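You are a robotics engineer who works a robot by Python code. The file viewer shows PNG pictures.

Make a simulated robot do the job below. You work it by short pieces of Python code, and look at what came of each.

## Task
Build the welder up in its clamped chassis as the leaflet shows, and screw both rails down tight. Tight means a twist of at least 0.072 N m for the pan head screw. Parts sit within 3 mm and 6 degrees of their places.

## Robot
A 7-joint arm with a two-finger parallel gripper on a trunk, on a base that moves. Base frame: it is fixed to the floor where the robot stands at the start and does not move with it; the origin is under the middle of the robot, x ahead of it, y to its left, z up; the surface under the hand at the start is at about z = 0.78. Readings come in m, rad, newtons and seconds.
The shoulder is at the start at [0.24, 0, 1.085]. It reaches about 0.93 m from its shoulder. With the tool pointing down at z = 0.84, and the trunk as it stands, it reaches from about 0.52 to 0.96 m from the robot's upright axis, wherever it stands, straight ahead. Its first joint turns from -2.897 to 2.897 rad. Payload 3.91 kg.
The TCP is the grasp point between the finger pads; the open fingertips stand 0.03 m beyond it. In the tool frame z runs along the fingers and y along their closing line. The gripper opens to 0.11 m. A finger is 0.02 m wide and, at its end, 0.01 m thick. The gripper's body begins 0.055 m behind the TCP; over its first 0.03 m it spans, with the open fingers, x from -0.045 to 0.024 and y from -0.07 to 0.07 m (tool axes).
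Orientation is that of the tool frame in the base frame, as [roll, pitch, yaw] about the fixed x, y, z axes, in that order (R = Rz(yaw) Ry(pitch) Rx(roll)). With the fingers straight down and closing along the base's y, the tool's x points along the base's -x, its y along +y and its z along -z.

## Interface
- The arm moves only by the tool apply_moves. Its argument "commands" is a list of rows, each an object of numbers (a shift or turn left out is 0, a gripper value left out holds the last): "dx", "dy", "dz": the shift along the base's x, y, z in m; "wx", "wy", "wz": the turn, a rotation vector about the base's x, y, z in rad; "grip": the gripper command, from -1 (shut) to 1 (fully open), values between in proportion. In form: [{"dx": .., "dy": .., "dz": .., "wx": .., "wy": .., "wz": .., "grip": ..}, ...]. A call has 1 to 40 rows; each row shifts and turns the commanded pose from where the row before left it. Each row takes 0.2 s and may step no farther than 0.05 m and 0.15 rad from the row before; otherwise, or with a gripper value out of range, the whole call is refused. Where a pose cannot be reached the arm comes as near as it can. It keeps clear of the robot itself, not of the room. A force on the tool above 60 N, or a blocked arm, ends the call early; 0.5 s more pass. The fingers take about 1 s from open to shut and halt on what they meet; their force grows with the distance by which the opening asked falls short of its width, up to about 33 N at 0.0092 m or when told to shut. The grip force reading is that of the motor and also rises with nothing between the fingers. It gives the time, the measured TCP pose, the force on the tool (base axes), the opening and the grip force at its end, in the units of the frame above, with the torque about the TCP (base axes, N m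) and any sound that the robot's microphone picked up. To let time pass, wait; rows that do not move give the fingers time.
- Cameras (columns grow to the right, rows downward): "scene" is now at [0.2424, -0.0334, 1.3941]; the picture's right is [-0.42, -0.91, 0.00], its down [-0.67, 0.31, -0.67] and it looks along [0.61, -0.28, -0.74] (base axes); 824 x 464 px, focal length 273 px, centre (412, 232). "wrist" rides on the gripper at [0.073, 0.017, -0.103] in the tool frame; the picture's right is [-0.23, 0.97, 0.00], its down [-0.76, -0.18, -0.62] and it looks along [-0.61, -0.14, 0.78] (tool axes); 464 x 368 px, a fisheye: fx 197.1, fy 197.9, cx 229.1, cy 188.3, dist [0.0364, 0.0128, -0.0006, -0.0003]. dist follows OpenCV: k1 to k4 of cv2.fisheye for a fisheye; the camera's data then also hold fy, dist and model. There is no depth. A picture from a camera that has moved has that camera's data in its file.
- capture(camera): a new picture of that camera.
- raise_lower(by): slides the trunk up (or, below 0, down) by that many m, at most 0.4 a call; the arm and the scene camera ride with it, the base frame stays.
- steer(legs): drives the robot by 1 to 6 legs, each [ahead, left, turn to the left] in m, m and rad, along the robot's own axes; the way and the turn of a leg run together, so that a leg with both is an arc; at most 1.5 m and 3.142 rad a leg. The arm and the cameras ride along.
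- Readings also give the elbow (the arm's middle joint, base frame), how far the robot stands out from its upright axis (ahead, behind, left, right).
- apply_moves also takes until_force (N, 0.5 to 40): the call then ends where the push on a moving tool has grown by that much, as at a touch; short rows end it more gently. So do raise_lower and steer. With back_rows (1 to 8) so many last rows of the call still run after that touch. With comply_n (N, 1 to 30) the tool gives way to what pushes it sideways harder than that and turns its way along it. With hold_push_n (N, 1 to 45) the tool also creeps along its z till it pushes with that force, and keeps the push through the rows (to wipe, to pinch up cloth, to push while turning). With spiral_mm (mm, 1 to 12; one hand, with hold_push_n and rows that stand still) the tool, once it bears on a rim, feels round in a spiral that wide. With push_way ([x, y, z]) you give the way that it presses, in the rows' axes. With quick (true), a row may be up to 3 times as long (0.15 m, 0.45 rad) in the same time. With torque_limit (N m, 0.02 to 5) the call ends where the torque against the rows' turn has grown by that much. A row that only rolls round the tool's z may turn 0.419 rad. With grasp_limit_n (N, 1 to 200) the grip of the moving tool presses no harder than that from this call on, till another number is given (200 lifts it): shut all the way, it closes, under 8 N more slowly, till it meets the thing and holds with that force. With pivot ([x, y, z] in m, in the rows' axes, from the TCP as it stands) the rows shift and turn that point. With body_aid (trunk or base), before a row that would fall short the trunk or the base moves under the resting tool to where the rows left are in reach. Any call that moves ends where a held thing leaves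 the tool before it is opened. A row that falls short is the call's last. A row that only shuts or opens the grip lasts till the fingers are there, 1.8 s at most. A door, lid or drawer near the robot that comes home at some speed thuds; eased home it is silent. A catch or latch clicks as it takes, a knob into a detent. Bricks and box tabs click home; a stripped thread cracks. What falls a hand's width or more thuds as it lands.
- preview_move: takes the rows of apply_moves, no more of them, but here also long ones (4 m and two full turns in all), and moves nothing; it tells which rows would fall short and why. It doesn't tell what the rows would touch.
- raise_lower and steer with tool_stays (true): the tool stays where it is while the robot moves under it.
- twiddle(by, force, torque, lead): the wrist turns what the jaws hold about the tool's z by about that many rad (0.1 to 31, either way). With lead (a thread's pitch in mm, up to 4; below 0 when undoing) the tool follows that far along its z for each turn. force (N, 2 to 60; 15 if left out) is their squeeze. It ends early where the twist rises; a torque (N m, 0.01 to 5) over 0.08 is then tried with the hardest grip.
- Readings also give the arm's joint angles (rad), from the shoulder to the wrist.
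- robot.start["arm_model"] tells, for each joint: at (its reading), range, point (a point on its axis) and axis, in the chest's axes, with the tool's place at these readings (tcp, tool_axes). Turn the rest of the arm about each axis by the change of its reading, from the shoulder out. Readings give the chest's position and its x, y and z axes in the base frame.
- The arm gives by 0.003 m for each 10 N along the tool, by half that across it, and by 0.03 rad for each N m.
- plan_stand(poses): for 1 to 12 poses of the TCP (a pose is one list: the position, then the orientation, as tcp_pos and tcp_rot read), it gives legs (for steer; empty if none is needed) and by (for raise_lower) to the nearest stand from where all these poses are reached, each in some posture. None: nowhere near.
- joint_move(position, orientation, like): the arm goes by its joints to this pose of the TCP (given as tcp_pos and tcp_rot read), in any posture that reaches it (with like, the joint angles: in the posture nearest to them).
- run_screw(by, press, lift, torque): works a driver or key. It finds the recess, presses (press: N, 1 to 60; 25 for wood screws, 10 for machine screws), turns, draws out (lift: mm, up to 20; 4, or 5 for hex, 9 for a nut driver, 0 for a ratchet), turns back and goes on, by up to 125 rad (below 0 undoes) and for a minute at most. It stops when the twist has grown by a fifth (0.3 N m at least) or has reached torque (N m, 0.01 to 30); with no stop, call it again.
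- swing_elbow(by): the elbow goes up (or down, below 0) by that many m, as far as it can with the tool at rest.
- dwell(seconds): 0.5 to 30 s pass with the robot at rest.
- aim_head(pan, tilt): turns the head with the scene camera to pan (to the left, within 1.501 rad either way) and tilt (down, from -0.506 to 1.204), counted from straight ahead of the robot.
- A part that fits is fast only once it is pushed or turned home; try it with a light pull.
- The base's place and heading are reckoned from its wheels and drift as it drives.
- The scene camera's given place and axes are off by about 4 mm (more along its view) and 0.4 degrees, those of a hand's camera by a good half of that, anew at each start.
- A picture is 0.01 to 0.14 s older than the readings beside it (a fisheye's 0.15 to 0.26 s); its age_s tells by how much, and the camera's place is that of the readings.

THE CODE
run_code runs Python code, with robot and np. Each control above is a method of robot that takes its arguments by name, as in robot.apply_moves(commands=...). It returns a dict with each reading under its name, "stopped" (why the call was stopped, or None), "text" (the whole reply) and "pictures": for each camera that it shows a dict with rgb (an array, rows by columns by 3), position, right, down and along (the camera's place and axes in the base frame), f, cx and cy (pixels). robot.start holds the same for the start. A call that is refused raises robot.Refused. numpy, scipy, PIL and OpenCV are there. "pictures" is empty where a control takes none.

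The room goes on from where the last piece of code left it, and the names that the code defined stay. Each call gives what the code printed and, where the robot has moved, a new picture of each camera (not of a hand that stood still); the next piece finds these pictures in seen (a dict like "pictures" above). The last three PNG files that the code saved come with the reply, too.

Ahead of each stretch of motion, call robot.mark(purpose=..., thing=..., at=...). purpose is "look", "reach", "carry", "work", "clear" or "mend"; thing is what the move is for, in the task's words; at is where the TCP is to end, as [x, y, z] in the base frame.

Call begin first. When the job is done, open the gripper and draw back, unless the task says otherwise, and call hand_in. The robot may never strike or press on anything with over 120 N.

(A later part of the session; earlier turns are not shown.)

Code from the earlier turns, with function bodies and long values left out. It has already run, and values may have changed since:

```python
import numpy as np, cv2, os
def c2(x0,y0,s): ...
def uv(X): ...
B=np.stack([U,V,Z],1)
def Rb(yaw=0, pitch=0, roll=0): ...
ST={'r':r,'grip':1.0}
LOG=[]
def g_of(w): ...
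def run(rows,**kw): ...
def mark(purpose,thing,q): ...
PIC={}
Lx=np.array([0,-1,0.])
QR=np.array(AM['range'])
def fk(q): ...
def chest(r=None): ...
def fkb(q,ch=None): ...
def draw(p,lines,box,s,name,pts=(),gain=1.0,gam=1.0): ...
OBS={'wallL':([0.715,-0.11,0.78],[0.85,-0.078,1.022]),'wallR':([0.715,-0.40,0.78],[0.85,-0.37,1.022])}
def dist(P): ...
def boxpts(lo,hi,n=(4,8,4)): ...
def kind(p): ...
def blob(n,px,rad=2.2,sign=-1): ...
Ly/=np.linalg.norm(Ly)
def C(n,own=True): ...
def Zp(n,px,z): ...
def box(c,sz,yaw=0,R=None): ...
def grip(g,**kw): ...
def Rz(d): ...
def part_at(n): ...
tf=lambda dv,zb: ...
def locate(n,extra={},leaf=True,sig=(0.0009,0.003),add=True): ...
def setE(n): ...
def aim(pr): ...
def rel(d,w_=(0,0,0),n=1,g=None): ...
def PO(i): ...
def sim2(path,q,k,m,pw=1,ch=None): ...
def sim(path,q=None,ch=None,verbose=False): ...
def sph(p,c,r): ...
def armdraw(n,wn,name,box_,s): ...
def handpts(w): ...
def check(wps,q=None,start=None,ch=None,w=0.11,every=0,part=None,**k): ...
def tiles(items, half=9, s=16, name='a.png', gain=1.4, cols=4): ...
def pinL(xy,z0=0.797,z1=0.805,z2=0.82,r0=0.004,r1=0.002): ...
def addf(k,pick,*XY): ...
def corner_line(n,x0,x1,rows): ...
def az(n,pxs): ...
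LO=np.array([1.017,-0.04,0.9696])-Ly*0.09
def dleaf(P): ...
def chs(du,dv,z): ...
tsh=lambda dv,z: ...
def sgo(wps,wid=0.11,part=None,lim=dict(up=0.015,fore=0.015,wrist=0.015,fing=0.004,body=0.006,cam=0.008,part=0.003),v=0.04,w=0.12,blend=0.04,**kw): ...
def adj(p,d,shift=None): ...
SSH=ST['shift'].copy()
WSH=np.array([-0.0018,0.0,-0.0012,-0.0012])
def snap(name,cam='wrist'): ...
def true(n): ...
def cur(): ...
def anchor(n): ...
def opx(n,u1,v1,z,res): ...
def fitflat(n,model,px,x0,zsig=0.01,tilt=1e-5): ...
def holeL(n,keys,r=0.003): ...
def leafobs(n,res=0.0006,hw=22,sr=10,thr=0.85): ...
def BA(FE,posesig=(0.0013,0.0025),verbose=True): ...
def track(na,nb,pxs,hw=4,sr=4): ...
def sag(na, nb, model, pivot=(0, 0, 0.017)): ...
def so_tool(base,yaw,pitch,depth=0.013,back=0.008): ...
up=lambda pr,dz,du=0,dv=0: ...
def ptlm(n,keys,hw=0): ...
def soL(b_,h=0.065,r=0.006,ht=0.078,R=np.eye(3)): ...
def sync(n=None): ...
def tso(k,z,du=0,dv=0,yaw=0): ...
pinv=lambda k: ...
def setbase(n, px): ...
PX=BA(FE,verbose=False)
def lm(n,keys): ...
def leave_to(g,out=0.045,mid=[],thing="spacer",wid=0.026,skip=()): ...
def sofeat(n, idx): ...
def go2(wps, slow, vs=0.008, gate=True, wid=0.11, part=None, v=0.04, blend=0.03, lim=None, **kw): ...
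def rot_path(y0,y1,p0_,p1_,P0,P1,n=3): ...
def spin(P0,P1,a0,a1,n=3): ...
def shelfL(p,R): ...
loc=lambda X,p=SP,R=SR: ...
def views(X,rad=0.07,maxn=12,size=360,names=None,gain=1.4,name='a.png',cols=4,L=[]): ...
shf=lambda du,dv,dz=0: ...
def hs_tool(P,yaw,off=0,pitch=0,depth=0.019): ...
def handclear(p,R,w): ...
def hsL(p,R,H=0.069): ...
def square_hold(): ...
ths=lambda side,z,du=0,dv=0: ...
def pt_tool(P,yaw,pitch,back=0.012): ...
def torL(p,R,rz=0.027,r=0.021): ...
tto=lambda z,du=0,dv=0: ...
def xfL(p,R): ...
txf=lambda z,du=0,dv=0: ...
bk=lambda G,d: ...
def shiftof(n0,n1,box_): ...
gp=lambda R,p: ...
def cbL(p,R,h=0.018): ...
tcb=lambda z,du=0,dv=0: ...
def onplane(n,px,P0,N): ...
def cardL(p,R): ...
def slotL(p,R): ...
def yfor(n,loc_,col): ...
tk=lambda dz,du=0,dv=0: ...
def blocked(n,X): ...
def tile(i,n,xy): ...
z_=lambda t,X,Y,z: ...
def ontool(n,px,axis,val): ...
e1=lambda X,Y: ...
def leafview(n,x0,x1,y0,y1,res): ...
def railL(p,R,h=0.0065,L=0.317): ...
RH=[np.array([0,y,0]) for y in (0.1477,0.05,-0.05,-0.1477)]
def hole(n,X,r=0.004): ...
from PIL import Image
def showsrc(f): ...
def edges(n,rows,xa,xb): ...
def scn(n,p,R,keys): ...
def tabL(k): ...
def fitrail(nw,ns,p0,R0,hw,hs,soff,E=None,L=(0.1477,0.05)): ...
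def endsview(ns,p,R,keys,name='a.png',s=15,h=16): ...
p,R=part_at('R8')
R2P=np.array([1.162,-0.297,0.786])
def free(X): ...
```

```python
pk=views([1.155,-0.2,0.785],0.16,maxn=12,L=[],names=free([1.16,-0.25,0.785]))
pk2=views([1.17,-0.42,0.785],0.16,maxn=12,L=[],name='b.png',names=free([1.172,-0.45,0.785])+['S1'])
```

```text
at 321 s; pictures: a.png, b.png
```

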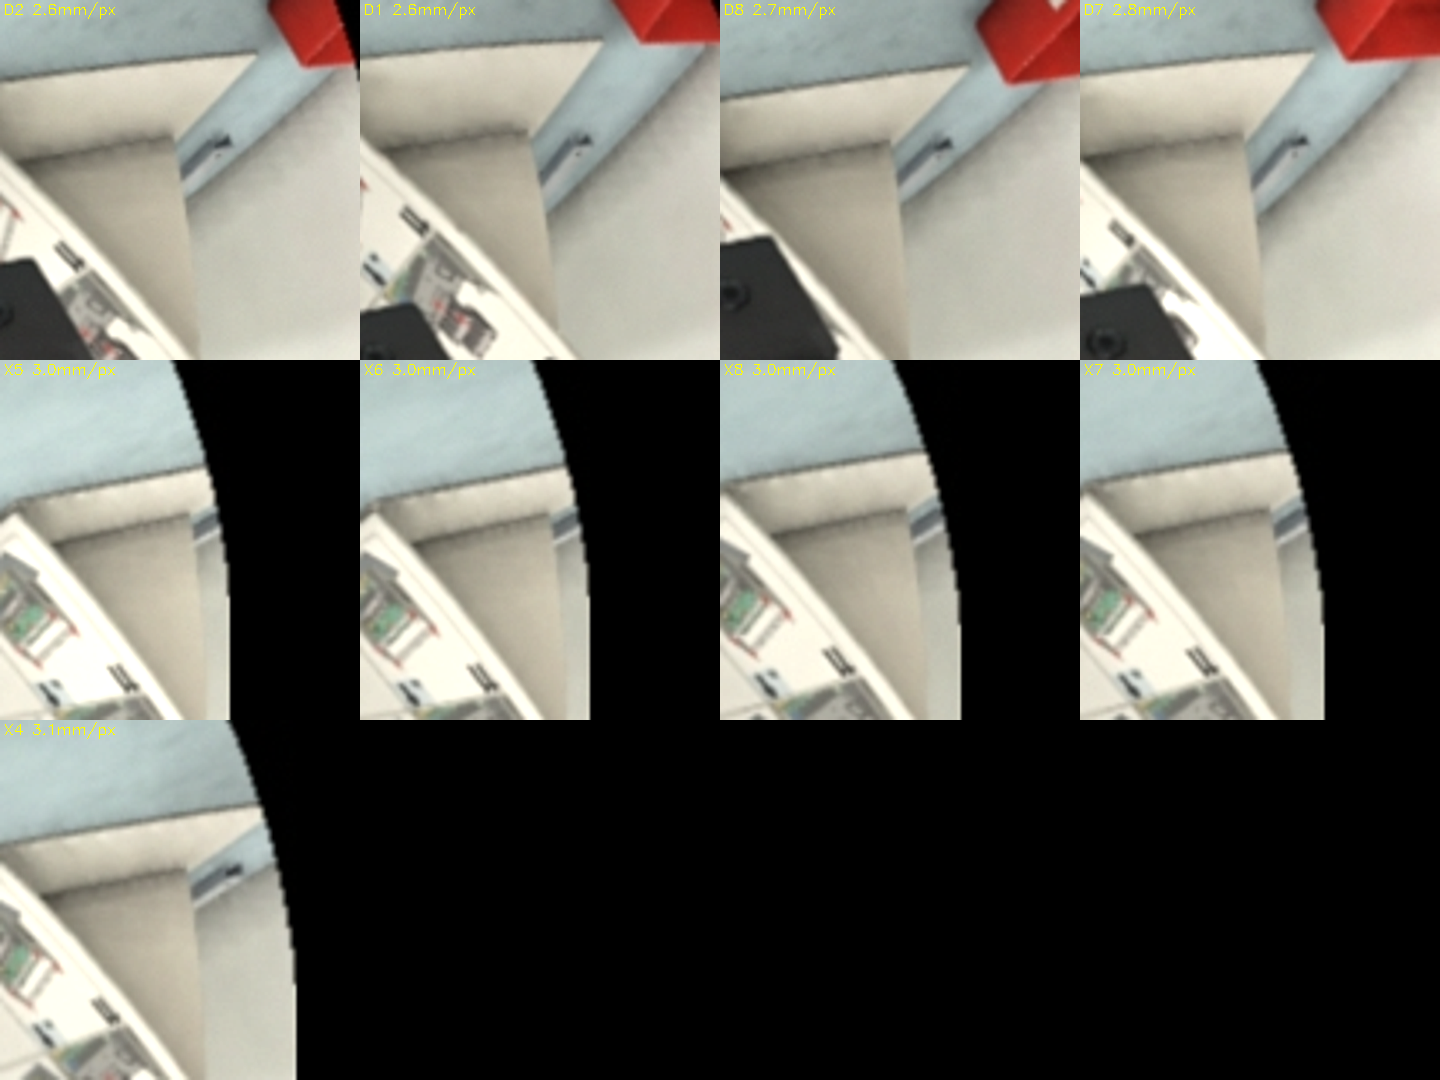

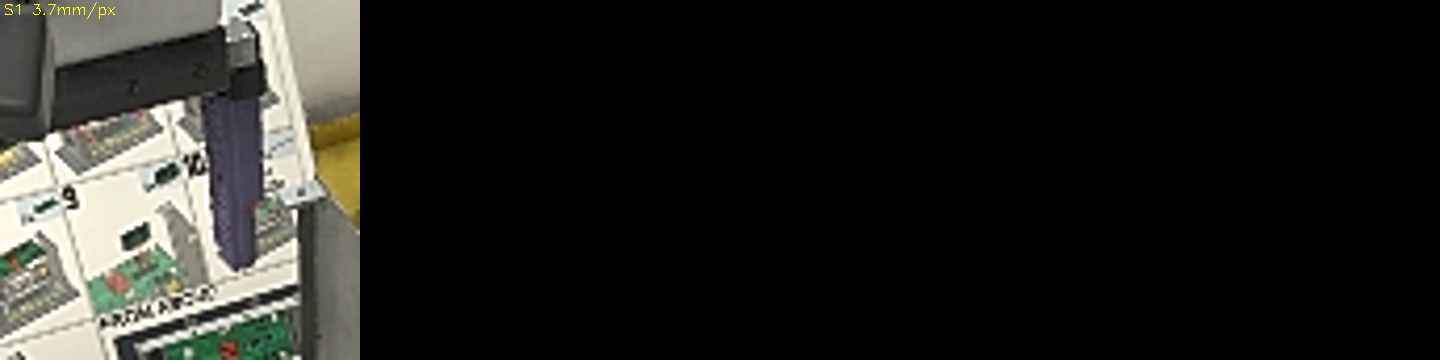

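```python
r=ST['r']; print(r.keys()); print(chest(), r['robot x, y, heading'], uv(np.array([*r['robot x, y, heading'][:2],0])), B)
ax=uv(np.array([*r['robot x, y, heading'][:2],0]))
Lb=box(ax+[0,0,0.15],[0.68,0.68,0.3])+[(np.array([[0.578,0.5,0.7785],[0.578,-0.8,0.7785]]),(0,255,0))]
pk=views([0.5,-0.3,0.2],0.5,maxn=12,L=Lb,names=[n for n in PIC if PIC[n].get('stand')==3],gain=1.6)
for l in LOG:
    if 'scanner' in l['text'] or 'bump' in l['text']: print(l['text'])
```

```text
dict_keys(['stopped', 'text', 'time', 'tcp_pos', 'tcp_rot', 'contact_force', 'wrist_torque', 'grip_width', 'finger_force', 'joint angles', 'elbow', "joints allow a turn about the tool's z of", 'trunk travel left (down, up)', 'robot x, y, heading', 'stands out', 'chest position', 'chest axes', 'head pan, tilt', 'stops so far', 'pictures'])
(array([ 0.3003, -0.1764,  1.1694]), array([[ 0.9999, -0.0138, -0.0002],
       [ 0.0138,  0.9999, -0.    ],
       [ 0.0002,  0.    ,  1.    ]])) [0.1357, -0.197, -0.107] [ 0.1587 -0.179   0.    ] [[ 0.9926  0.1217  0.    ]
 [-0.1217  0.9926  0.    ]
 [ 0.      0.      1.    ]]
time: 38.3
tcp_pos: [0.729, -0.5524, 1.1013]
tcp_rot: [-3.141, 0.002, 1.449]
contact_force: [-0.3, 0.2, 1.0]
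wrist_torque: [0.0, 0.01, 0.01]
grip_width: 0.06
finger_force: 0.0
joint angles: [1.182, 1.772, -1.281, 2.108, -1.246, 1.712, -0.585]
elbow: [0.4749, -0.7969, 1.2439]
trunk travel left (down, up): [-0.678, 0.005]
robot x, y, heading: [0.1096, -0.4446, -0.107]
stands out: [0.686, 0.34, 0.34, 0.38]
chest position: [0.2468, -0.4606, 1.1626]
chest axes: [[0.9937, -0.1125, 0.0], [0.1125, 0.9937, 0.0], [0.0, 0.0, 1.0]]
head pan, tilt: [-0.431, 0.834]
stops so far: 1
stopped in leg 1: the robot was blocked (the scanner: something stands in an arm's way); the commanded pose is now the measured one
at 321 s; pictures: a.png
```

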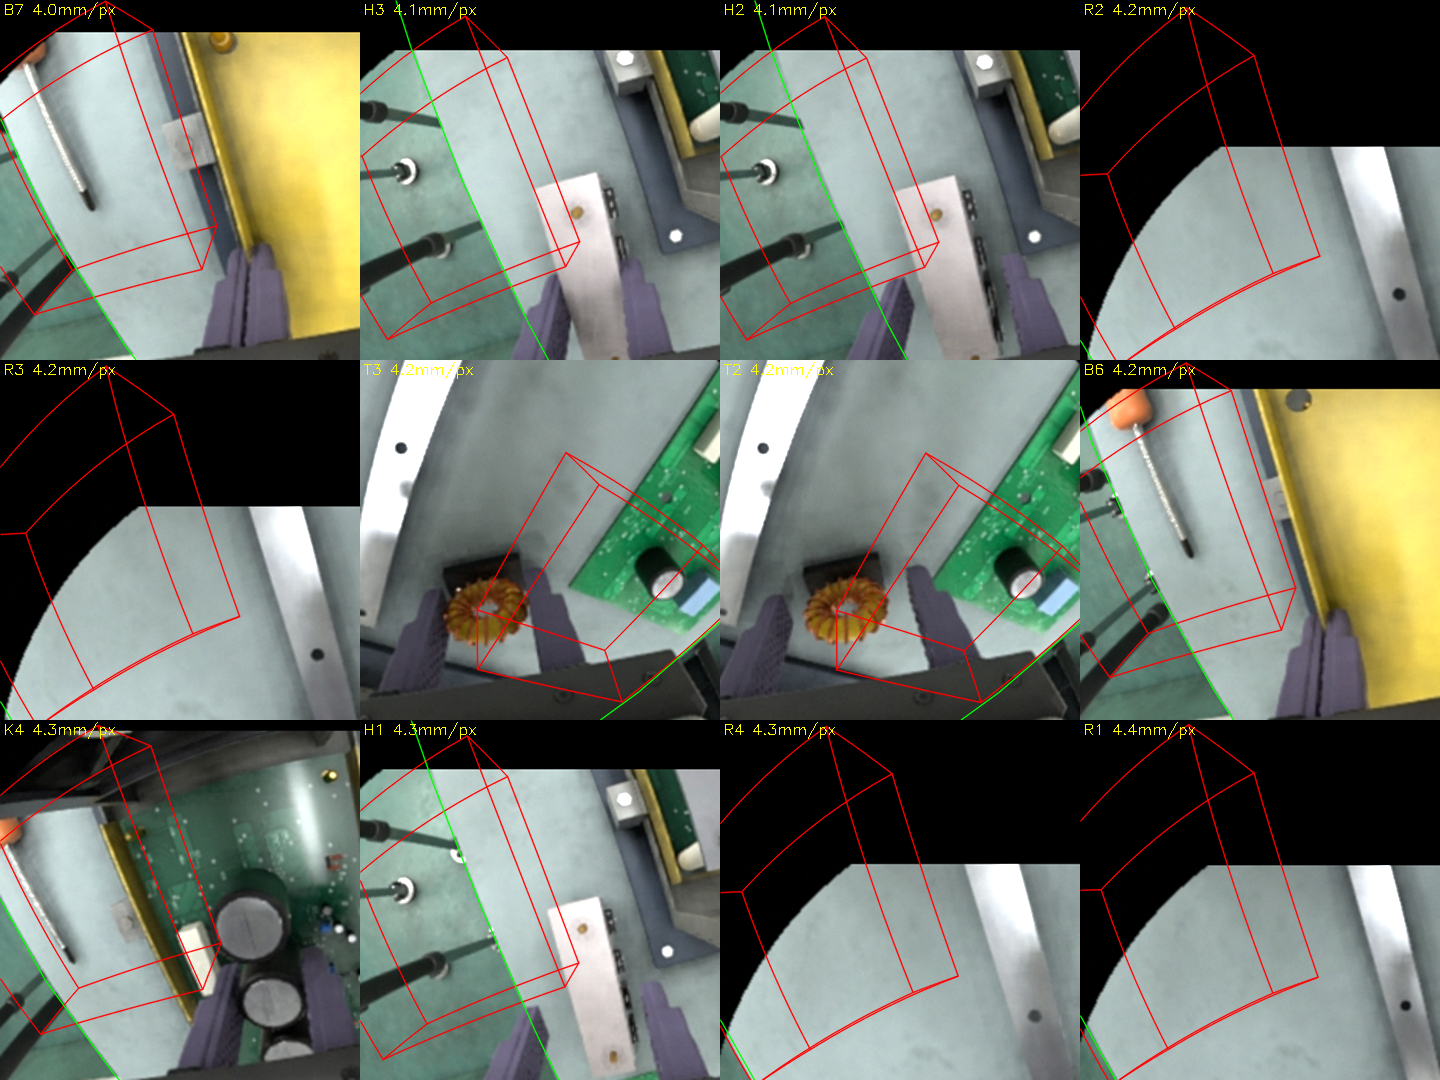

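```python
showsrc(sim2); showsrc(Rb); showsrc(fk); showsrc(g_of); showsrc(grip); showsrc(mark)
print(LO,Lx,Ly,LO+0.42*Lx+0.31*Ly,LO+0.31*Ly,QR)
q=np.array(ST['r']['joint angles']); p_,R_,pts,axs=fkb(q); print(p_,np.round(pts,3)); print(np.linalg.norm(p_-pts[5]),np.linalg.norm(pts[5]-pts[1]))
print(np.round(Rb(-90,20,0),2),np.round(Rb(-90,0,20),2))
```

```text
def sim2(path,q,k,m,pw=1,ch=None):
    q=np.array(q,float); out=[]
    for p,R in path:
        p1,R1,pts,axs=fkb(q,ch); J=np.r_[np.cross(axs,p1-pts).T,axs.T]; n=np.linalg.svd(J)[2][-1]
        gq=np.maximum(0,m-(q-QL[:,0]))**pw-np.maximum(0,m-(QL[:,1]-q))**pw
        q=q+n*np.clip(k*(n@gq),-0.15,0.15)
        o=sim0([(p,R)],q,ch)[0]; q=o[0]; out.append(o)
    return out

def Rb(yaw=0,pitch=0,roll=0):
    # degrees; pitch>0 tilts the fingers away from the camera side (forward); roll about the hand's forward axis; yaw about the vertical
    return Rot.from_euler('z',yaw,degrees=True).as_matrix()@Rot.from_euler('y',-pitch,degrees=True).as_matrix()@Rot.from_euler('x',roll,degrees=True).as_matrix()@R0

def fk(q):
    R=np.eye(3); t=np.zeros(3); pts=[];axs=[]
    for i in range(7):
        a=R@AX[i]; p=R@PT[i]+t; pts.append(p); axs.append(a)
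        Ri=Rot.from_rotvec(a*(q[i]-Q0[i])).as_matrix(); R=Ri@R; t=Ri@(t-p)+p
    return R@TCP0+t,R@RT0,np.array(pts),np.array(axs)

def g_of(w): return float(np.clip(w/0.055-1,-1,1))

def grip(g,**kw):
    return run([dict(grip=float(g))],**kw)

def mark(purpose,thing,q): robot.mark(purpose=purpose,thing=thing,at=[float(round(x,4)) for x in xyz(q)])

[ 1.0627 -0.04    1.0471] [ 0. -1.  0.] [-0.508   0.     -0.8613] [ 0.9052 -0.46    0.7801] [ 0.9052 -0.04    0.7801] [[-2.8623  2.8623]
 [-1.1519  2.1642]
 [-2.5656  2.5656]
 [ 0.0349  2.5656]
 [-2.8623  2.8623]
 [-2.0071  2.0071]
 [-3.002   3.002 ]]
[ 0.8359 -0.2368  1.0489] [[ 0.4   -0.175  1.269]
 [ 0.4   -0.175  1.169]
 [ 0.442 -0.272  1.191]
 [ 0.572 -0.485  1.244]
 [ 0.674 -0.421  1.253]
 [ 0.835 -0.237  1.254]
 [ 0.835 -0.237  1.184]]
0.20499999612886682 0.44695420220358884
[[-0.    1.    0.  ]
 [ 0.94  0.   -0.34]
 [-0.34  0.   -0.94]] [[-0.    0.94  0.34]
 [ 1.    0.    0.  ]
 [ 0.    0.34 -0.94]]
at 321 s; pictures: none, as the robot has not moved
```

```python
OBS0=dict(OBS)
for k in ['leaf','leaf2','leaf3']: OBS.pop(k,None)
OBS['back']=([1.213,-1,0],[1.4,1,2.5]); OBS['plate']=([0.905,-0.463,0.77],[1.107,-0.04,0.785]); OBS['strut']=([1.03,-0.38,0.78],[1.105,-0.12,1.05]); OBS['leaftop']=([1.055,-0.463,1.03],[1.075,-0.037,1.057])
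OBS['railF']=([0.824,-0.397,1.018],[0.847,-0.078,1.028])
_hp0=handpts
def handpts(w):
    H=_hp0(w); hw=max(0.057,w/2+0.017)
    H['body']=np.r_[boxpts([-.045,-hw,-.085],[.024,hw,-.055],(8,15,4)),boxpts([-.048,-.057,-.105],[.026,.057,-.085],(8,15,3)),boxpts([-.035,-.035,-.17],[.035,.035,-.105],(5,5,7))]
    return H
def stand(du,dv,dh,dz=0):
    c,Cm=chest(); a=uv(np.array([*ST['r']['robot x, y, heading'][:2],0])); Q=Rz(dh)
    return (a+[du,dv,dz]+Q@(c-a),Q@Cm)
def carry(pr,du,dv,dh,dz=0):
    a=uv(np.array([*ST['r']['robot x, y, heading'][:2],0])); Q=Rz(dh); return (a+[du,dv,dz]+Q@(pr[0]-a),Q@pr[1])
def tipT(tip,yaw,pitch,roll=0):
    R=Rb(yaw,pitch,roll); P=np.array(tip,float)-R@[0,0,0.03]
    P[2]+=0.01*abs(np.sin(np.radians(pitch))); return P,R
tb=OBS.pop('table')
tp,tR=true('R8'); ST['cmd']=(tp,tR)
for lift in ([0.84,-0.24,1.12],[0.92,-0.2,1.13],[0.98,-0.22,1.13]):
    print('lift',lift); qL,pL=check([up((tp,tR),0.04),(np.array(lift),tR)],w=0.04)
    el=fkb(qL)[2][3]; print('   elbow out right',round(-(el[1]+0.179)+0.07,3))
```

```text
lift [0.84, -0.24, 1.12]
rows 4 min {'up': 0.218, 'fore': 0.195, 'wrist': 0.193, 'fing': 0.008, 'body': 0.082, 'cam': 0.12} maxerr 0.0000 qend [ 1.17  1.84 -1.35  1.92 -1.24  1.68 -0.75] el [ 0.571 -0.476  1.274]
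   elbow out right 0.367
lift [0.92, -0.2, 1.13]
rows 6 min {'up': 0.201, 'fore': 0.196, 'wrist': 0.194, 'fing': 0.008, 'body': 0.083, 'cam': 0.12} maxerr 0.0000 qend [ 0.92  1.86 -1.42  1.63 -1.28  1.7  -0.79] el [ 0.641 -0.423  1.277]
   elbow out right 0.314
lift [0.98, -0.22, 1.13]
rows 7 min {'up': 0.19, 'fore': 0.194, 'wrist': 0.189, 'fing': 0.008, 'body': 0.083, 'cam': 0.121} maxerr 0.0000 qend [ 0.8   1.85 -1.48  1.36 -1.32  1.72 -0.96] el [ 0.669 -0.394  1.273]
   elbow out right 0.285
at 321 s; pictures: none, as the robot has not moved
```

```python
def trial(du,dv,dh,dz,pit,tipv,lift=[0.96,-0.21,1.13],ev=0,vend=-0.225,pe=0):
    import io,contextlib
    with contextlib.redirect_stdout(io.StringIO()): qL,pL=check([up((tp,tR),0.04),(np.array(lift),Rb(-90-dh))],w=0.04)
    ch=stand(du,dv,dh,dz); st=carry(pL,du,dv,dh,dz); print('==',du,dv,dh,dz,pit,tipv,'shoulder',np.round(fkb(qL,ch)[2][1],3),'hand',np.round(st[0],3),'elbow',np.round(fkb(qL,ch)[2][3],3))
    G=tipT([1.15,tipv,0.7805],-90,pit)
    W1=[(np.array([1.12,-0.56,1.06]),Rb(-90,pit/2)),bk(G,0.12),G]
    q1,p1=check(W1,q=qL,start=st,ch=ch,w=0.06,every=ev)
    D=tipT([1.135,tipv+vend,0.7805],-90,pe)
    q2,p2=check([D],q=q1,start=p1,ch=ch,w=0.02,every=ev)
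    M=tipT([1.14,-0.297+vend,0.7805],-90,0)
    q3,p3=check([up(D,0.015),up(M,0.015),M],q=q2,start=p2,ch=ch,w=0.04,every=ev)
    q4,p4=check([(np.array([1.125,-0.53,1.12]),M[1])],q=q3,start=p3,ch=ch,w=0.02,every=ev)
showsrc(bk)
for a in [(0.06,-0.22,0,0,-20,-0.44),(0.06,-0.22,-12,0,-20,-0.44),(0.06,-0.22,-12,-0.05,-20,-0.44),(0.06,-0.22,-12,0,-26,-0.425),(0.06,-0.22,-20,0,-20,-0.44)]: trial(*a)
```

```text
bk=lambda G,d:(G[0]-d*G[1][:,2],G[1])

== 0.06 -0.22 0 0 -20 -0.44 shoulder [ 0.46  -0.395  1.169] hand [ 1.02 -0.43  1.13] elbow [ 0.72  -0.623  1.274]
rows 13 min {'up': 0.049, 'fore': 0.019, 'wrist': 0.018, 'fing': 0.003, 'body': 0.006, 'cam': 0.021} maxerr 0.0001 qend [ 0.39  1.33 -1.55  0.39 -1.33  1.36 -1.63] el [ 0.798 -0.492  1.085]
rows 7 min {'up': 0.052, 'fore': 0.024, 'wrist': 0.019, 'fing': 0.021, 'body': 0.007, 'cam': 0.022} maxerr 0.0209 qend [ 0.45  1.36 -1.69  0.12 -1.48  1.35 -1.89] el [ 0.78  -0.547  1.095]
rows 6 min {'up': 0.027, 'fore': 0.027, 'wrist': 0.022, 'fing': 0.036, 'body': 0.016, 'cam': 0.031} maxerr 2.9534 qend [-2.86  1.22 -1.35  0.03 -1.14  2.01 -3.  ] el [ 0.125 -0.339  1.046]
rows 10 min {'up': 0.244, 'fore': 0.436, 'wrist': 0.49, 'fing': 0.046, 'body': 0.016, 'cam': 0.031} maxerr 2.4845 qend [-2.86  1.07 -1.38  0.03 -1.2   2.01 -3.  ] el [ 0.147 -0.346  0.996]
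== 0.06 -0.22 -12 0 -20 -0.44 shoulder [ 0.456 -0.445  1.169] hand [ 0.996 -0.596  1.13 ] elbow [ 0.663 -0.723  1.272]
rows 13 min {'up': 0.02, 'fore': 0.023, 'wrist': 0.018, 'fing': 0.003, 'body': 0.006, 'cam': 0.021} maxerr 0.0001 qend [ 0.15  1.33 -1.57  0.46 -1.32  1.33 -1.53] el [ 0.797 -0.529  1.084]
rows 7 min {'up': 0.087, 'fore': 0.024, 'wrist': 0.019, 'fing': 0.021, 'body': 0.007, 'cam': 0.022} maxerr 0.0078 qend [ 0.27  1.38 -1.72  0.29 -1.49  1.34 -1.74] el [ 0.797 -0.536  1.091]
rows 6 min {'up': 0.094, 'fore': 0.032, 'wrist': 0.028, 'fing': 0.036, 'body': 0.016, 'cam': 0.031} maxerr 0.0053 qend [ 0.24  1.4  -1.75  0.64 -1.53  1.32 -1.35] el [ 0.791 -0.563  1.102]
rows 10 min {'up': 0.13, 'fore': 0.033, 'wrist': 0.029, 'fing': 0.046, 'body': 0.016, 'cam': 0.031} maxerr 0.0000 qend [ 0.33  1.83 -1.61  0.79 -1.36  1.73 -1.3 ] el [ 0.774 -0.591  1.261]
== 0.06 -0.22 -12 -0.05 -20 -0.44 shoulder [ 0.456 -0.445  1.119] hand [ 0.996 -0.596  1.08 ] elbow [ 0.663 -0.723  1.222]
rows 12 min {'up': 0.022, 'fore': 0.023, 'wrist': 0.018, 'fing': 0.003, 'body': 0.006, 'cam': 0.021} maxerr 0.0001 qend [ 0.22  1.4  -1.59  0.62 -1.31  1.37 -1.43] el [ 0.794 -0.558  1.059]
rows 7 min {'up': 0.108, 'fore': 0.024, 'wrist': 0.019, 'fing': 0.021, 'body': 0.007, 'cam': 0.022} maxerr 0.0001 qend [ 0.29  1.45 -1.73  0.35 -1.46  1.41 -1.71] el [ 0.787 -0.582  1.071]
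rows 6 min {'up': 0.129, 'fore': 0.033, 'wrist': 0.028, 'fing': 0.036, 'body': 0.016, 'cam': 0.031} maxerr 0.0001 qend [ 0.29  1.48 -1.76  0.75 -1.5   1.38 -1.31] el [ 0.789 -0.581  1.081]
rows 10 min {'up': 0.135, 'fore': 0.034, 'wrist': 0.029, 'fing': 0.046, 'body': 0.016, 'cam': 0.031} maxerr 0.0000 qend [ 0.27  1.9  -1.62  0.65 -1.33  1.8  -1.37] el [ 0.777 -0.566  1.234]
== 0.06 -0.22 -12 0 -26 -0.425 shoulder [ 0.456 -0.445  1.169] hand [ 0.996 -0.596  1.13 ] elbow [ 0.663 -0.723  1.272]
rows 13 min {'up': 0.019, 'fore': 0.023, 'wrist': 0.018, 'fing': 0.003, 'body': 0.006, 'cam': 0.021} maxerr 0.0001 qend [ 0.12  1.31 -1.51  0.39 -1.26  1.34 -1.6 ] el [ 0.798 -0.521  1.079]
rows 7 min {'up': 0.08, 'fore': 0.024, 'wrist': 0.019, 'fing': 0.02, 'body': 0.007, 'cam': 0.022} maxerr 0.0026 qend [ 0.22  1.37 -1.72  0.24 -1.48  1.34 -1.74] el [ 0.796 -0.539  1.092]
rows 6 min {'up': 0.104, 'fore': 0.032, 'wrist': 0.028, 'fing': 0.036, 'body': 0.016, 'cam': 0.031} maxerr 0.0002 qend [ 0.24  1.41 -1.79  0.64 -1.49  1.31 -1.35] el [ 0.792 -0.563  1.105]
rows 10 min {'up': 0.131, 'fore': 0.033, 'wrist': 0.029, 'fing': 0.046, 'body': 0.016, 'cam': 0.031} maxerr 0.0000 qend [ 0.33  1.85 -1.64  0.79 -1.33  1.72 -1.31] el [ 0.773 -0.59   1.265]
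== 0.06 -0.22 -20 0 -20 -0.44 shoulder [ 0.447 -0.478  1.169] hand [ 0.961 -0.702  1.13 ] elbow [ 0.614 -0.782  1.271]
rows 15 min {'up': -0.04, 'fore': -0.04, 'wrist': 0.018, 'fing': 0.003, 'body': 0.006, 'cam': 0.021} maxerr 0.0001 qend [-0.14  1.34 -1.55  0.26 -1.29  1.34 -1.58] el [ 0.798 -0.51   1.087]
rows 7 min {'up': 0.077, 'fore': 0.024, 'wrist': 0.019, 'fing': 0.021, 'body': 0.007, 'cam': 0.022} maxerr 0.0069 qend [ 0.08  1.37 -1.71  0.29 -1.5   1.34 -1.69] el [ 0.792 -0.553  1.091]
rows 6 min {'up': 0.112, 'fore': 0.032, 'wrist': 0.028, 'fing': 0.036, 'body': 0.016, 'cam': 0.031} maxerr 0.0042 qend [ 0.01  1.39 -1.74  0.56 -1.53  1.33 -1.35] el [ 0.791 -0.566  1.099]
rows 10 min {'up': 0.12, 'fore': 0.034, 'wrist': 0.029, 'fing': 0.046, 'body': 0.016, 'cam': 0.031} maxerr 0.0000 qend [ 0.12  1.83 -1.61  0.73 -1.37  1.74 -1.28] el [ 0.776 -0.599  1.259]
at 321 s; pictures: none, as the robot has not moved
```

```python
sc_=[n for n in PIC if kind(PIC[n])=='scene']; print(sc_)
ims=[Image.fromarray((np.clip(PIC[n]['rgb']/255.*1.3,0,1)**0.8*255).astype(np.uint8)) for n in sc_[:4]]
im=Image.new('RGB',(1480,834))
for i,x in enumerate(ims): im.paste(x.resize((740,417)),((i%2)*740,(i//2)*417))
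im.save('a.png')
draw(C('R8'),[],(0,20,200,280),4,'b.png',gain=1.8)
```

```text
['S0', 'S1', 'S2', 'S3', 'S4', 'S5', 'S6', 'S7', 'S8', 'S9', 'S10', 'R5s', 'R6s', 'R7s', 'R8s']
at 321 s; pictures: a.png, b.png
```

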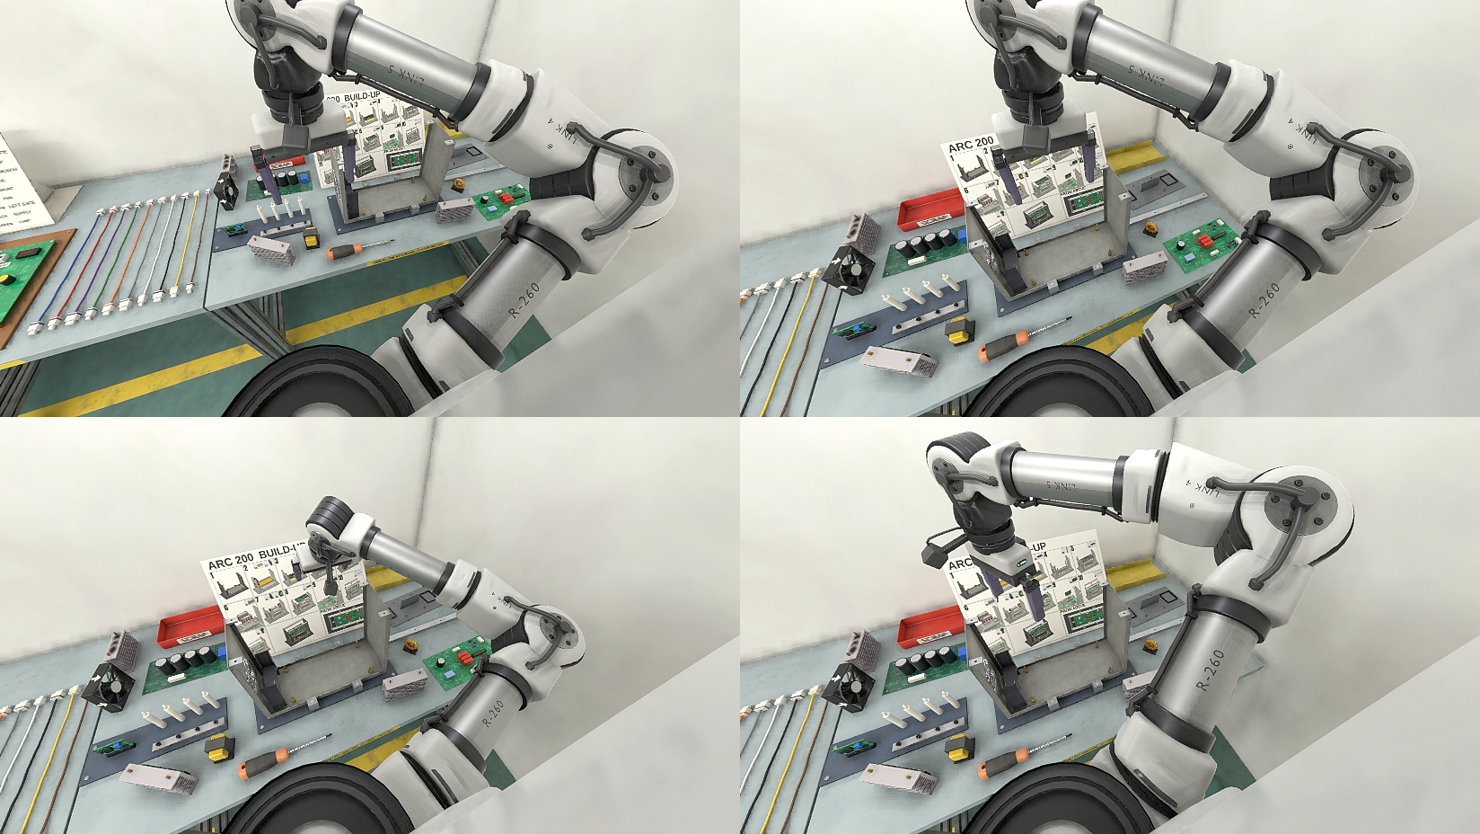

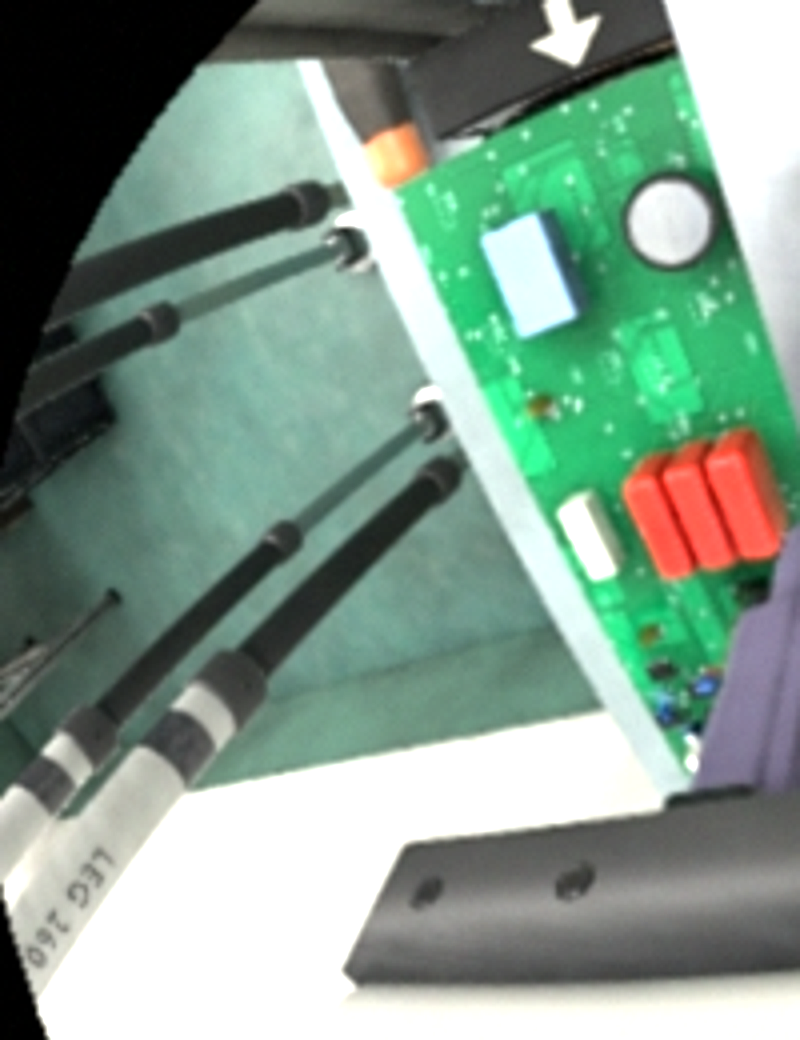

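```python
cv=c2(0,20,4)
for P in [(345,245),(428,418)]: print('rear foot',Zp('R8',cv(*P),0.05))
for P,nm in [((185,740),'front right band'),((230,680),'collar'),((440,475),'fr low'),((310,200),'fl low'),((50,770),'rear band'),((285,540),'rear low')]:
    print(nm,[np.round(Zp('R8',cv(*P),z),3).tolist() for z in (0.3,0.5,0.7,0.8)])
print(uv(C('R8')['position']))
pk=views([0.38,-0.4,0.7],0.35,maxn=8,names=[n for n in PIC if PIC[n].get('stand')==3 and kind(PIC[n])=='wrist'],gain=1.6)
```

```text
rear foot [ 0.0098 -0.0184  0.05  ]
rear foot [ 0.0122 -0.3259  0.05  ]
front right band [[-0.794, -0.64, 0.3], [-0.409, -0.529, 0.5], [-0.024, -0.418, 0.7], [0.169, -0.362, 0.8]]
collar [[-0.504, -0.549, 0.3], [-0.187, -0.459, 0.5], [0.131, -0.369, 0.7], [0.29, -0.324, 0.8]]
fr low [[0.178, -0.364, 0.3], [0.336, -0.317, 0.5], [0.494, -0.27, 0.7], [0.574, -0.247, 0.8]]
fl low [[0.18, 0.019, 0.3], [0.338, -0.023, 0.5], [0.496, -0.066, 0.7], [0.575, -0.087, 0.8]]
rear band [[-1.522, -0.606, 0.3], [-0.967, -0.503, 0.5], [-0.412, -0.399, 0.7], [-0.134, -0.348, 0.8]]
rear low [[-0.149, -0.361, 0.3], [0.085, -0.315, 0.5], [0.32, -0.269, 0.7], [0.437, -0.246, 0.8]]
[ 0.8565 -0.163   1.157 ]
at 321 s; pictures: a.png
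```

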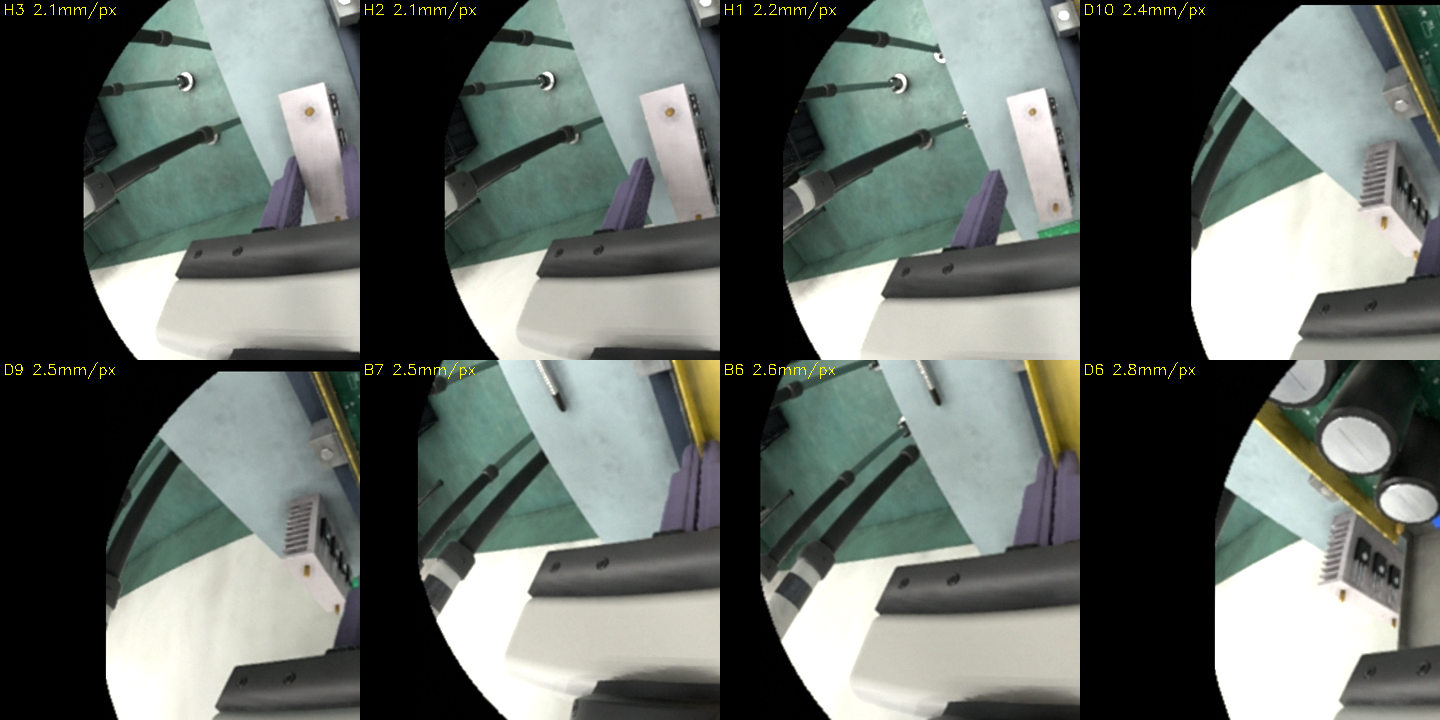

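```python
for a in [(0.066,-0.22,-10,-0.07,-20,-0.44,[0.99,-0.17,1.135]),(0.066,-0.22,-10,-0.07,-20,-0.44,[0.99,-0.21,1.135]),(0.066,-0.23,-6,-0.07,-20,-0.44,[0.99,-0.22,1.135]),(0.066,-0.23,0,-0.07,-20,-0.44,[0.99,-0.27,1.135])]: trial(*a)
```

```text
== 0.066 -0.22 -10 -0.07 -20 -0.44 shoulder [ 0.463 -0.437  1.099] hand [ 1.045 -0.534  1.065] elbow [ 0.717 -0.672  1.204]
rows 11 min {'up': 0.071, 'fore': 0.023, 'wrist': 0.018, 'fing': 0.003, 'body': 0.006, 'cam': 0.021} maxerr 0.0001 qend [ 0.33  1.43 -1.59  0.73 -1.31  1.38 -1.38] el [ 0.795 -0.573  1.049]
rows 7 min {'up': 0.115, 'fore': 0.024, 'wrist': 0.019, 'fing': 0.021, 'body': 0.007, 'cam': 0.022} maxerr 0.0000 qend [ 0.42  1.49 -1.73  0.51 -1.47  1.42 -1.64] el [ 0.782 -0.605  1.065]
rows 6 min {'up': 0.123, 'fore': 0.033, 'wrist': 0.028, 'fing': 0.036, 'body': 0.016, 'cam': 0.031} maxerr 0.0001 qend [ 0.38  1.51 -1.75  0.83 -1.49  1.4  -1.28] el [ 0.79  -0.591  1.073]
rows 10 min {'up': 0.13, 'fore': 0.034, 'wrist': 0.029, 'fing': 0.046, 'body': 0.016, 'cam': 0.031} maxerr 0.0000 qend [ 0.32  1.93 -1.61  0.65 -1.32  1.83 -1.38] el [ 0.779 -0.562  1.224]
== 0.066 -0.22 -10 -0.07 -20 -0.44 shoulder [ 0.463 -0.437  1.099] hand [ 1.038 -0.574  1.065] elbow [ 0.701 -0.689  1.204]
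rows 11 min {'up': 0.058, 'fore': 0.023, 'wrist': 0.018, 'fing': 0.003, 'body': 0.006, 'cam': 0.021} maxerr 0.0000 qend [ 0.33  1.43 -1.59  0.73 -1.3   1.38 -1.38] el [ 0.795 -0.573  1.049]
rows 7 min {'up': 0.115, 'fore': 0.024, 'wrist': 0.019, 'fing': 0.021, 'body': 0.007, 'cam': 0.022} maxerr 0.0000 qend [ 0.42  1.49 -1.73  0.51 -1.47  1.42 -1.64] el [ 0.782 -0.605  1.065]
rows 6 min {'up': 0.123, 'fore': 0.033, 'wrist': 0.028, 'fing': 0.036, 'body': 0.016, 'cam': 0.031} maxerr 0.0001 qend [ 0.38  1.52 -1.75  0.83 -1.49  1.4  -1.28] el [ 0.79  -0.591  1.073]
rows 10 min {'up': 0.13, 'fore': 0.034, 'wrist': 0.029, 'fing': 0.046, 'body': 0.016, 'cam': 0.031} maxerr 0.0000 qend [ 0.32  1.93 -1.61  0.65 -1.32  1.83 -1.38] el [ 0.779 -0.562  1.224]
== 0.066 -0.23 -6 -0.07 -20 -0.44 shoulder [ 0.465 -0.43   1.099] hand [ 1.047 -0.537  1.065] elbow [ 0.717 -0.668  1.204]
rows 11 min {'up': 0.076, 'fore': 0.023, 'wrist': 0.018, 'fing': 0.003, 'body': 0.006, 'cam': 0.021} maxerr 0.0001 qend [ 0.41  1.43 -1.59  0.74 -1.31  1.38 -1.38] el [ 0.795 -0.571  1.049]
rows 7 min {'up': 0.111, 'fore': 0.024, 'wrist': 0.019, 'fing': 0.021, 'body': 0.007, 'cam': 0.022} maxerr 0.0000 qend [ 0.5   1.49 -1.73  0.51 -1.47  1.42 -1.65] el [ 0.782 -0.601  1.065]
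rows 6 min {'up': 0.123, 'fore': 0.033, 'wrist': 0.028, 'fing': 0.036, 'body': 0.016, 'cam': 0.031} maxerr 0.0001 qend [ 0.46  1.52 -1.75  0.84 -1.49  1.4  -1.28] el [ 0.789 -0.589  1.073]
rows 10 min {'up': 0.126, 'fore': 0.034, 'wrist': 0.029, 'fing': 0.046, 'body': 0.016, 'cam': 0.031} maxerr 0.0000 qend [ 0.41  1.93 -1.61  0.66 -1.32  1.83 -1.38] el [ 0.779 -0.56   1.224]
== 0.066 -0.23 0 -0.07 -20 -0.44 shoulder [ 0.466 -0.405  1.099] hand [ 1.056 -0.5    1.065] elbow [ 0.727 -0.634  1.203]
rows 11 min {'up': 0.09, 'fore': 0.023, 'wrist': 0.018, 'fing': 0.003, 'body': 0.006, 'cam': 0.021} maxerr 0.0001 qend [ 0.54  1.43 -1.59  0.71 -1.3   1.4  -1.43] el [ 0.793 -0.553  1.049]
rows 7 min {'up': 0.093, 'fore': 0.024, 'wrist': 0.019, 'fing': 0.021, 'body': 0.007, 'cam': 0.022} maxerr 0.0001 qend [ 0.54  1.48 -1.72  0.31 -1.46  1.44 -1.79] el [ 0.794 -0.554  1.06 ]
rows 6 min {'up': 0.1, 'fore': 0.033, 'wrist': 0.028, 'fing': 0.036, 'body': 0.016, 'cam': 0.031} maxerr 0.0001 qend [ 0.59  1.51 -1.75  0.82 -1.49  1.4  -1.33] el [ 0.786 -0.571  1.073]
rows 10 min {'up': 0.111, 'fore': 0.033, 'wrist': 0.029, 'fing': 0.046, 'body': 0.016, 'cam': 0.031} maxerr 0.0000 qend [ 0.53  1.93 -1.62  0.62 -1.32  1.83 -1.44] el [ 0.778 -0.54   1.224]
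at 321 s; pictures: none, as the robot has not moved
```

```python
OBS['table']=tb
Lp=(np.array([0.99,-0.275,1.135]),Rb(-90))
mark("clear","rail",Lp[0])
grip(g_of(0.04)); ST['cmd']=(tp,tR)
sgo([up((tp,tR),0.055),(Lp[0],Lp[1],g_of(0.064))],wid=0.04,blend=0.03)
snap('R9s','scene'); sync('R9')
pR1=np.array([0.8353,-0.2375,1.027]); scn('R9s',pR1,Rz(-0.5),['tabRN','tabLN']); print(ST['r']['stands out'])
```

```text
t 322.1 tcp [ 0.8339 -0.2387  1.045 ] ypr [-90.52  -0.11  -0.15] F [-0.   0.3  0.2] T [ 0.   -0.01  0.02] w 0.0402 ff 0.0 stop None
   q [1.176, 1.766, -1.478, 2.0, -1.351, 1.574, -0.719] elbow [ 0.5711 -0.4861  1.242 ] trunk [-0.685, -0.003]
   >> mean force: [0.07, 0.02, 1.01]
   >> joints allow a turn about the tool's z of: [3.84, -2.269]
   >> stops so far: 1
rows 8 min {'up': 0.192, 'fore': 0.183, 'wrist': 0.178, 'fing': 0.008, 'body': 0.083, 'cam': 0.121} maxerr 0.0000 qend [ 0.84  1.86 -1.49  1.27 -1.32  1.73 -1.1 ] el [ 0.659 -0.405  1.273]
t 324.6 tcp [ 0.99   -0.2758  1.1305] ypr [-89.83  -0.34  -0.26] F [-0.1  0.1 -0.5] T [-0.01 -0.    0.  ] w 0.0674 ff 0.1 stop None
   q [0.833, 1.843, -1.484, 1.251, -1.328, 1.738, -1.11] elbow [ 0.6616 -0.4028  1.2683] trunk [-0.685, -0.003]
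   >> joints allow a turn about the tool's z of: [4.189, -1.92]
   >> stops so far: 1
   reading - aim mm [ 0.  -0.8 -4.5] deg [0.34 0.26 0.17]
tabRN [420.24 246.5 ] [-2.64 -0.97]
tabLN [276.62 298.83] [0.04 0.08]
[0.     0.1477 0.    ] [270.83 254.16] [ 0.28 -0.23]
[0.   0.05 0.  ] [318.39 239.59] [ 0.2  -0.08]
[ 0.   -0.05  0.  ] [362.91 226.02] [0.26 0.09]
[ 0.     -0.1477  0.    ] [402.42 213.81] [-0.01  0.17]
[0.888, 0.34, 0.34, 0.34]
at 325 s; pictures: scene, wrist
```

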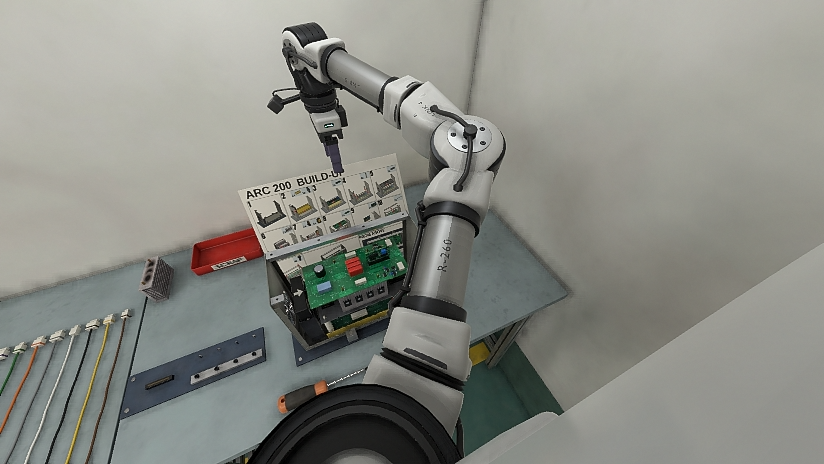

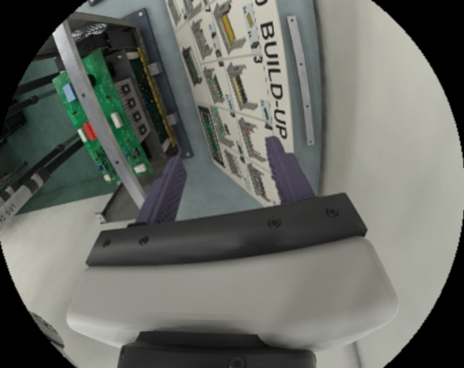

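```python
locate('R9',lm('R9',['boltLF','boltRF']) if False else {},add=False)
draw(C('R9'),railL(R2P,Rz(3.5))+[(np.array([[1.213,0,0.7785],[1.213,-0.7,0.7785]]),(0,0,255))],(250,0,370,200),5,'a.png',gain=1.3)
draw(C('R9'),[],(250,0,370,200),5,'b.png',gain=1.3)
```

```text
R9 leaf 26 rms 0.16 {}
   tool [ 0.9926 -0.2762  1.1336] [-89.75  -0.24  -0.19] corr mm [ 0.4 -1.3 -0.6] deg [-0.02 -0.05 -0.04] ('true-aim mm', array([ 2.6, -1.2, -1.4]), array([0.24, 0.19, 0.25]))
at 325 s; pictures: a.png, b.png
```

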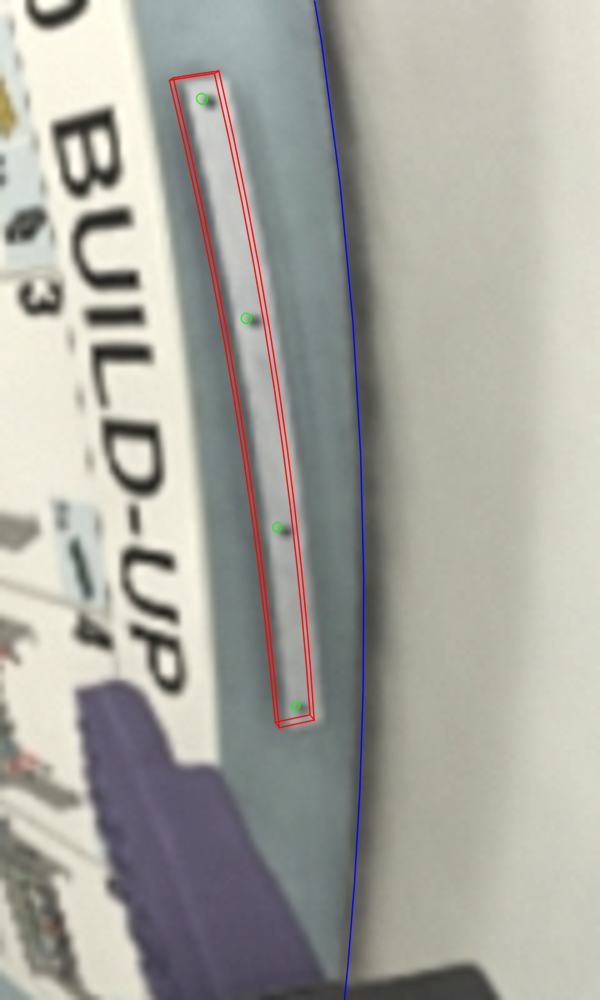

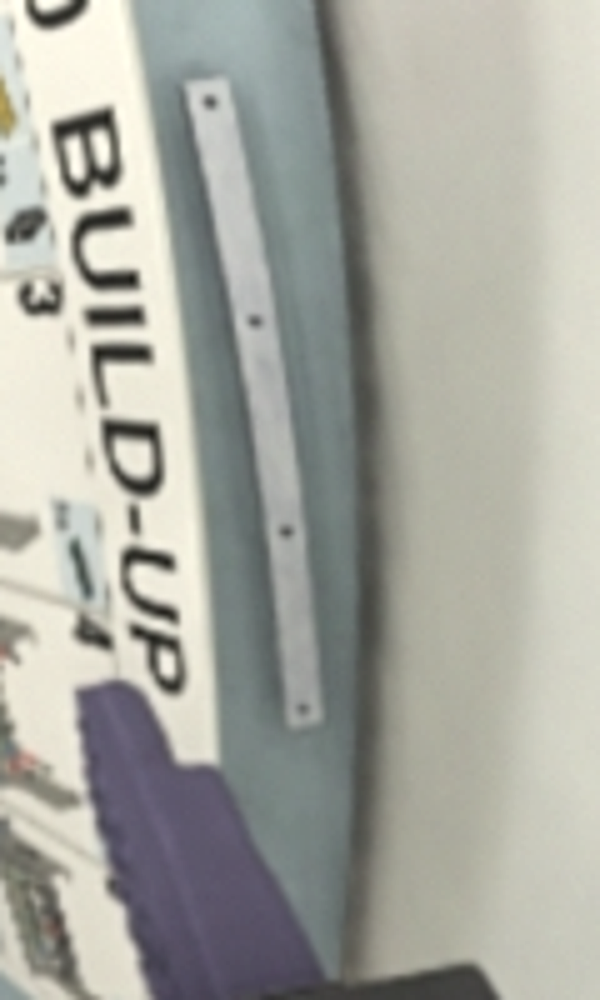

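```python
cv=c2(250,0,5)
hb=[blob('R9',cv(*q),2.0,-1)[1:] for q in [(210,102),(255,321),(286,531),(303,709)]]
R2P,R2R=fitflat('R9',RH,hb,[1.165,-0.297,0.7865,3.5],zsig=0.001)
print(R2P+R2R@RH[0],R2P+R2R@RH[3])
print([np.round(Zp('R9',cv(*q),0.7785),4) for q in [(325,100),(350,300),(359,500),(355,700),(343,900)]])
print([np.round(Zp('R9',cv(*q),0.786),4) for q in [(186,82),(228,76),(289,728),(324,722)]])
c0=ST['r']['robot x, y, heading']; hd=np.radians(0.79)
d=Rz(-0.79)@np.array([0.065,-0.23,0]); print(d)
for l in LOG:
    pass
print(WSH,SSH)
```

```text
R9 pose [ 1.1658 -0.2991  0.7869] yaw 3.69 tilt [-0.  0.] res [ 0.09  0.07 -0.06  0.13 -0.15 -0.23  0.11  0.01]
[ 1.1563 -0.1517  0.7869] [ 1.1753 -0.4465  0.7869]
[array([ 1.2108, -0.1528,  0.7785]), array([ 1.2124, -0.2438,  0.7785]), array([ 1.2113, -0.3406,  0.7785]), array([ 1.2083, -0.4504,  0.7785]), array([ 1.206 , -0.5855,  0.7785])]
[array([ 1.1474, -0.1417,  0.786 ]), array([ 1.1659, -0.1407,  0.786 ]), array([ 1.1673, -0.4569,  0.786 ]), array([ 1.1873, -0.4566,  0.786 ])]
[ 0.0618 -0.2309  0.    ]
[-0.0018  0.     -0.0012 -0.0012] [-0.0008 -0.0002 -0.0012]
at 325 s; pictures: none, as the robot has not moved
```

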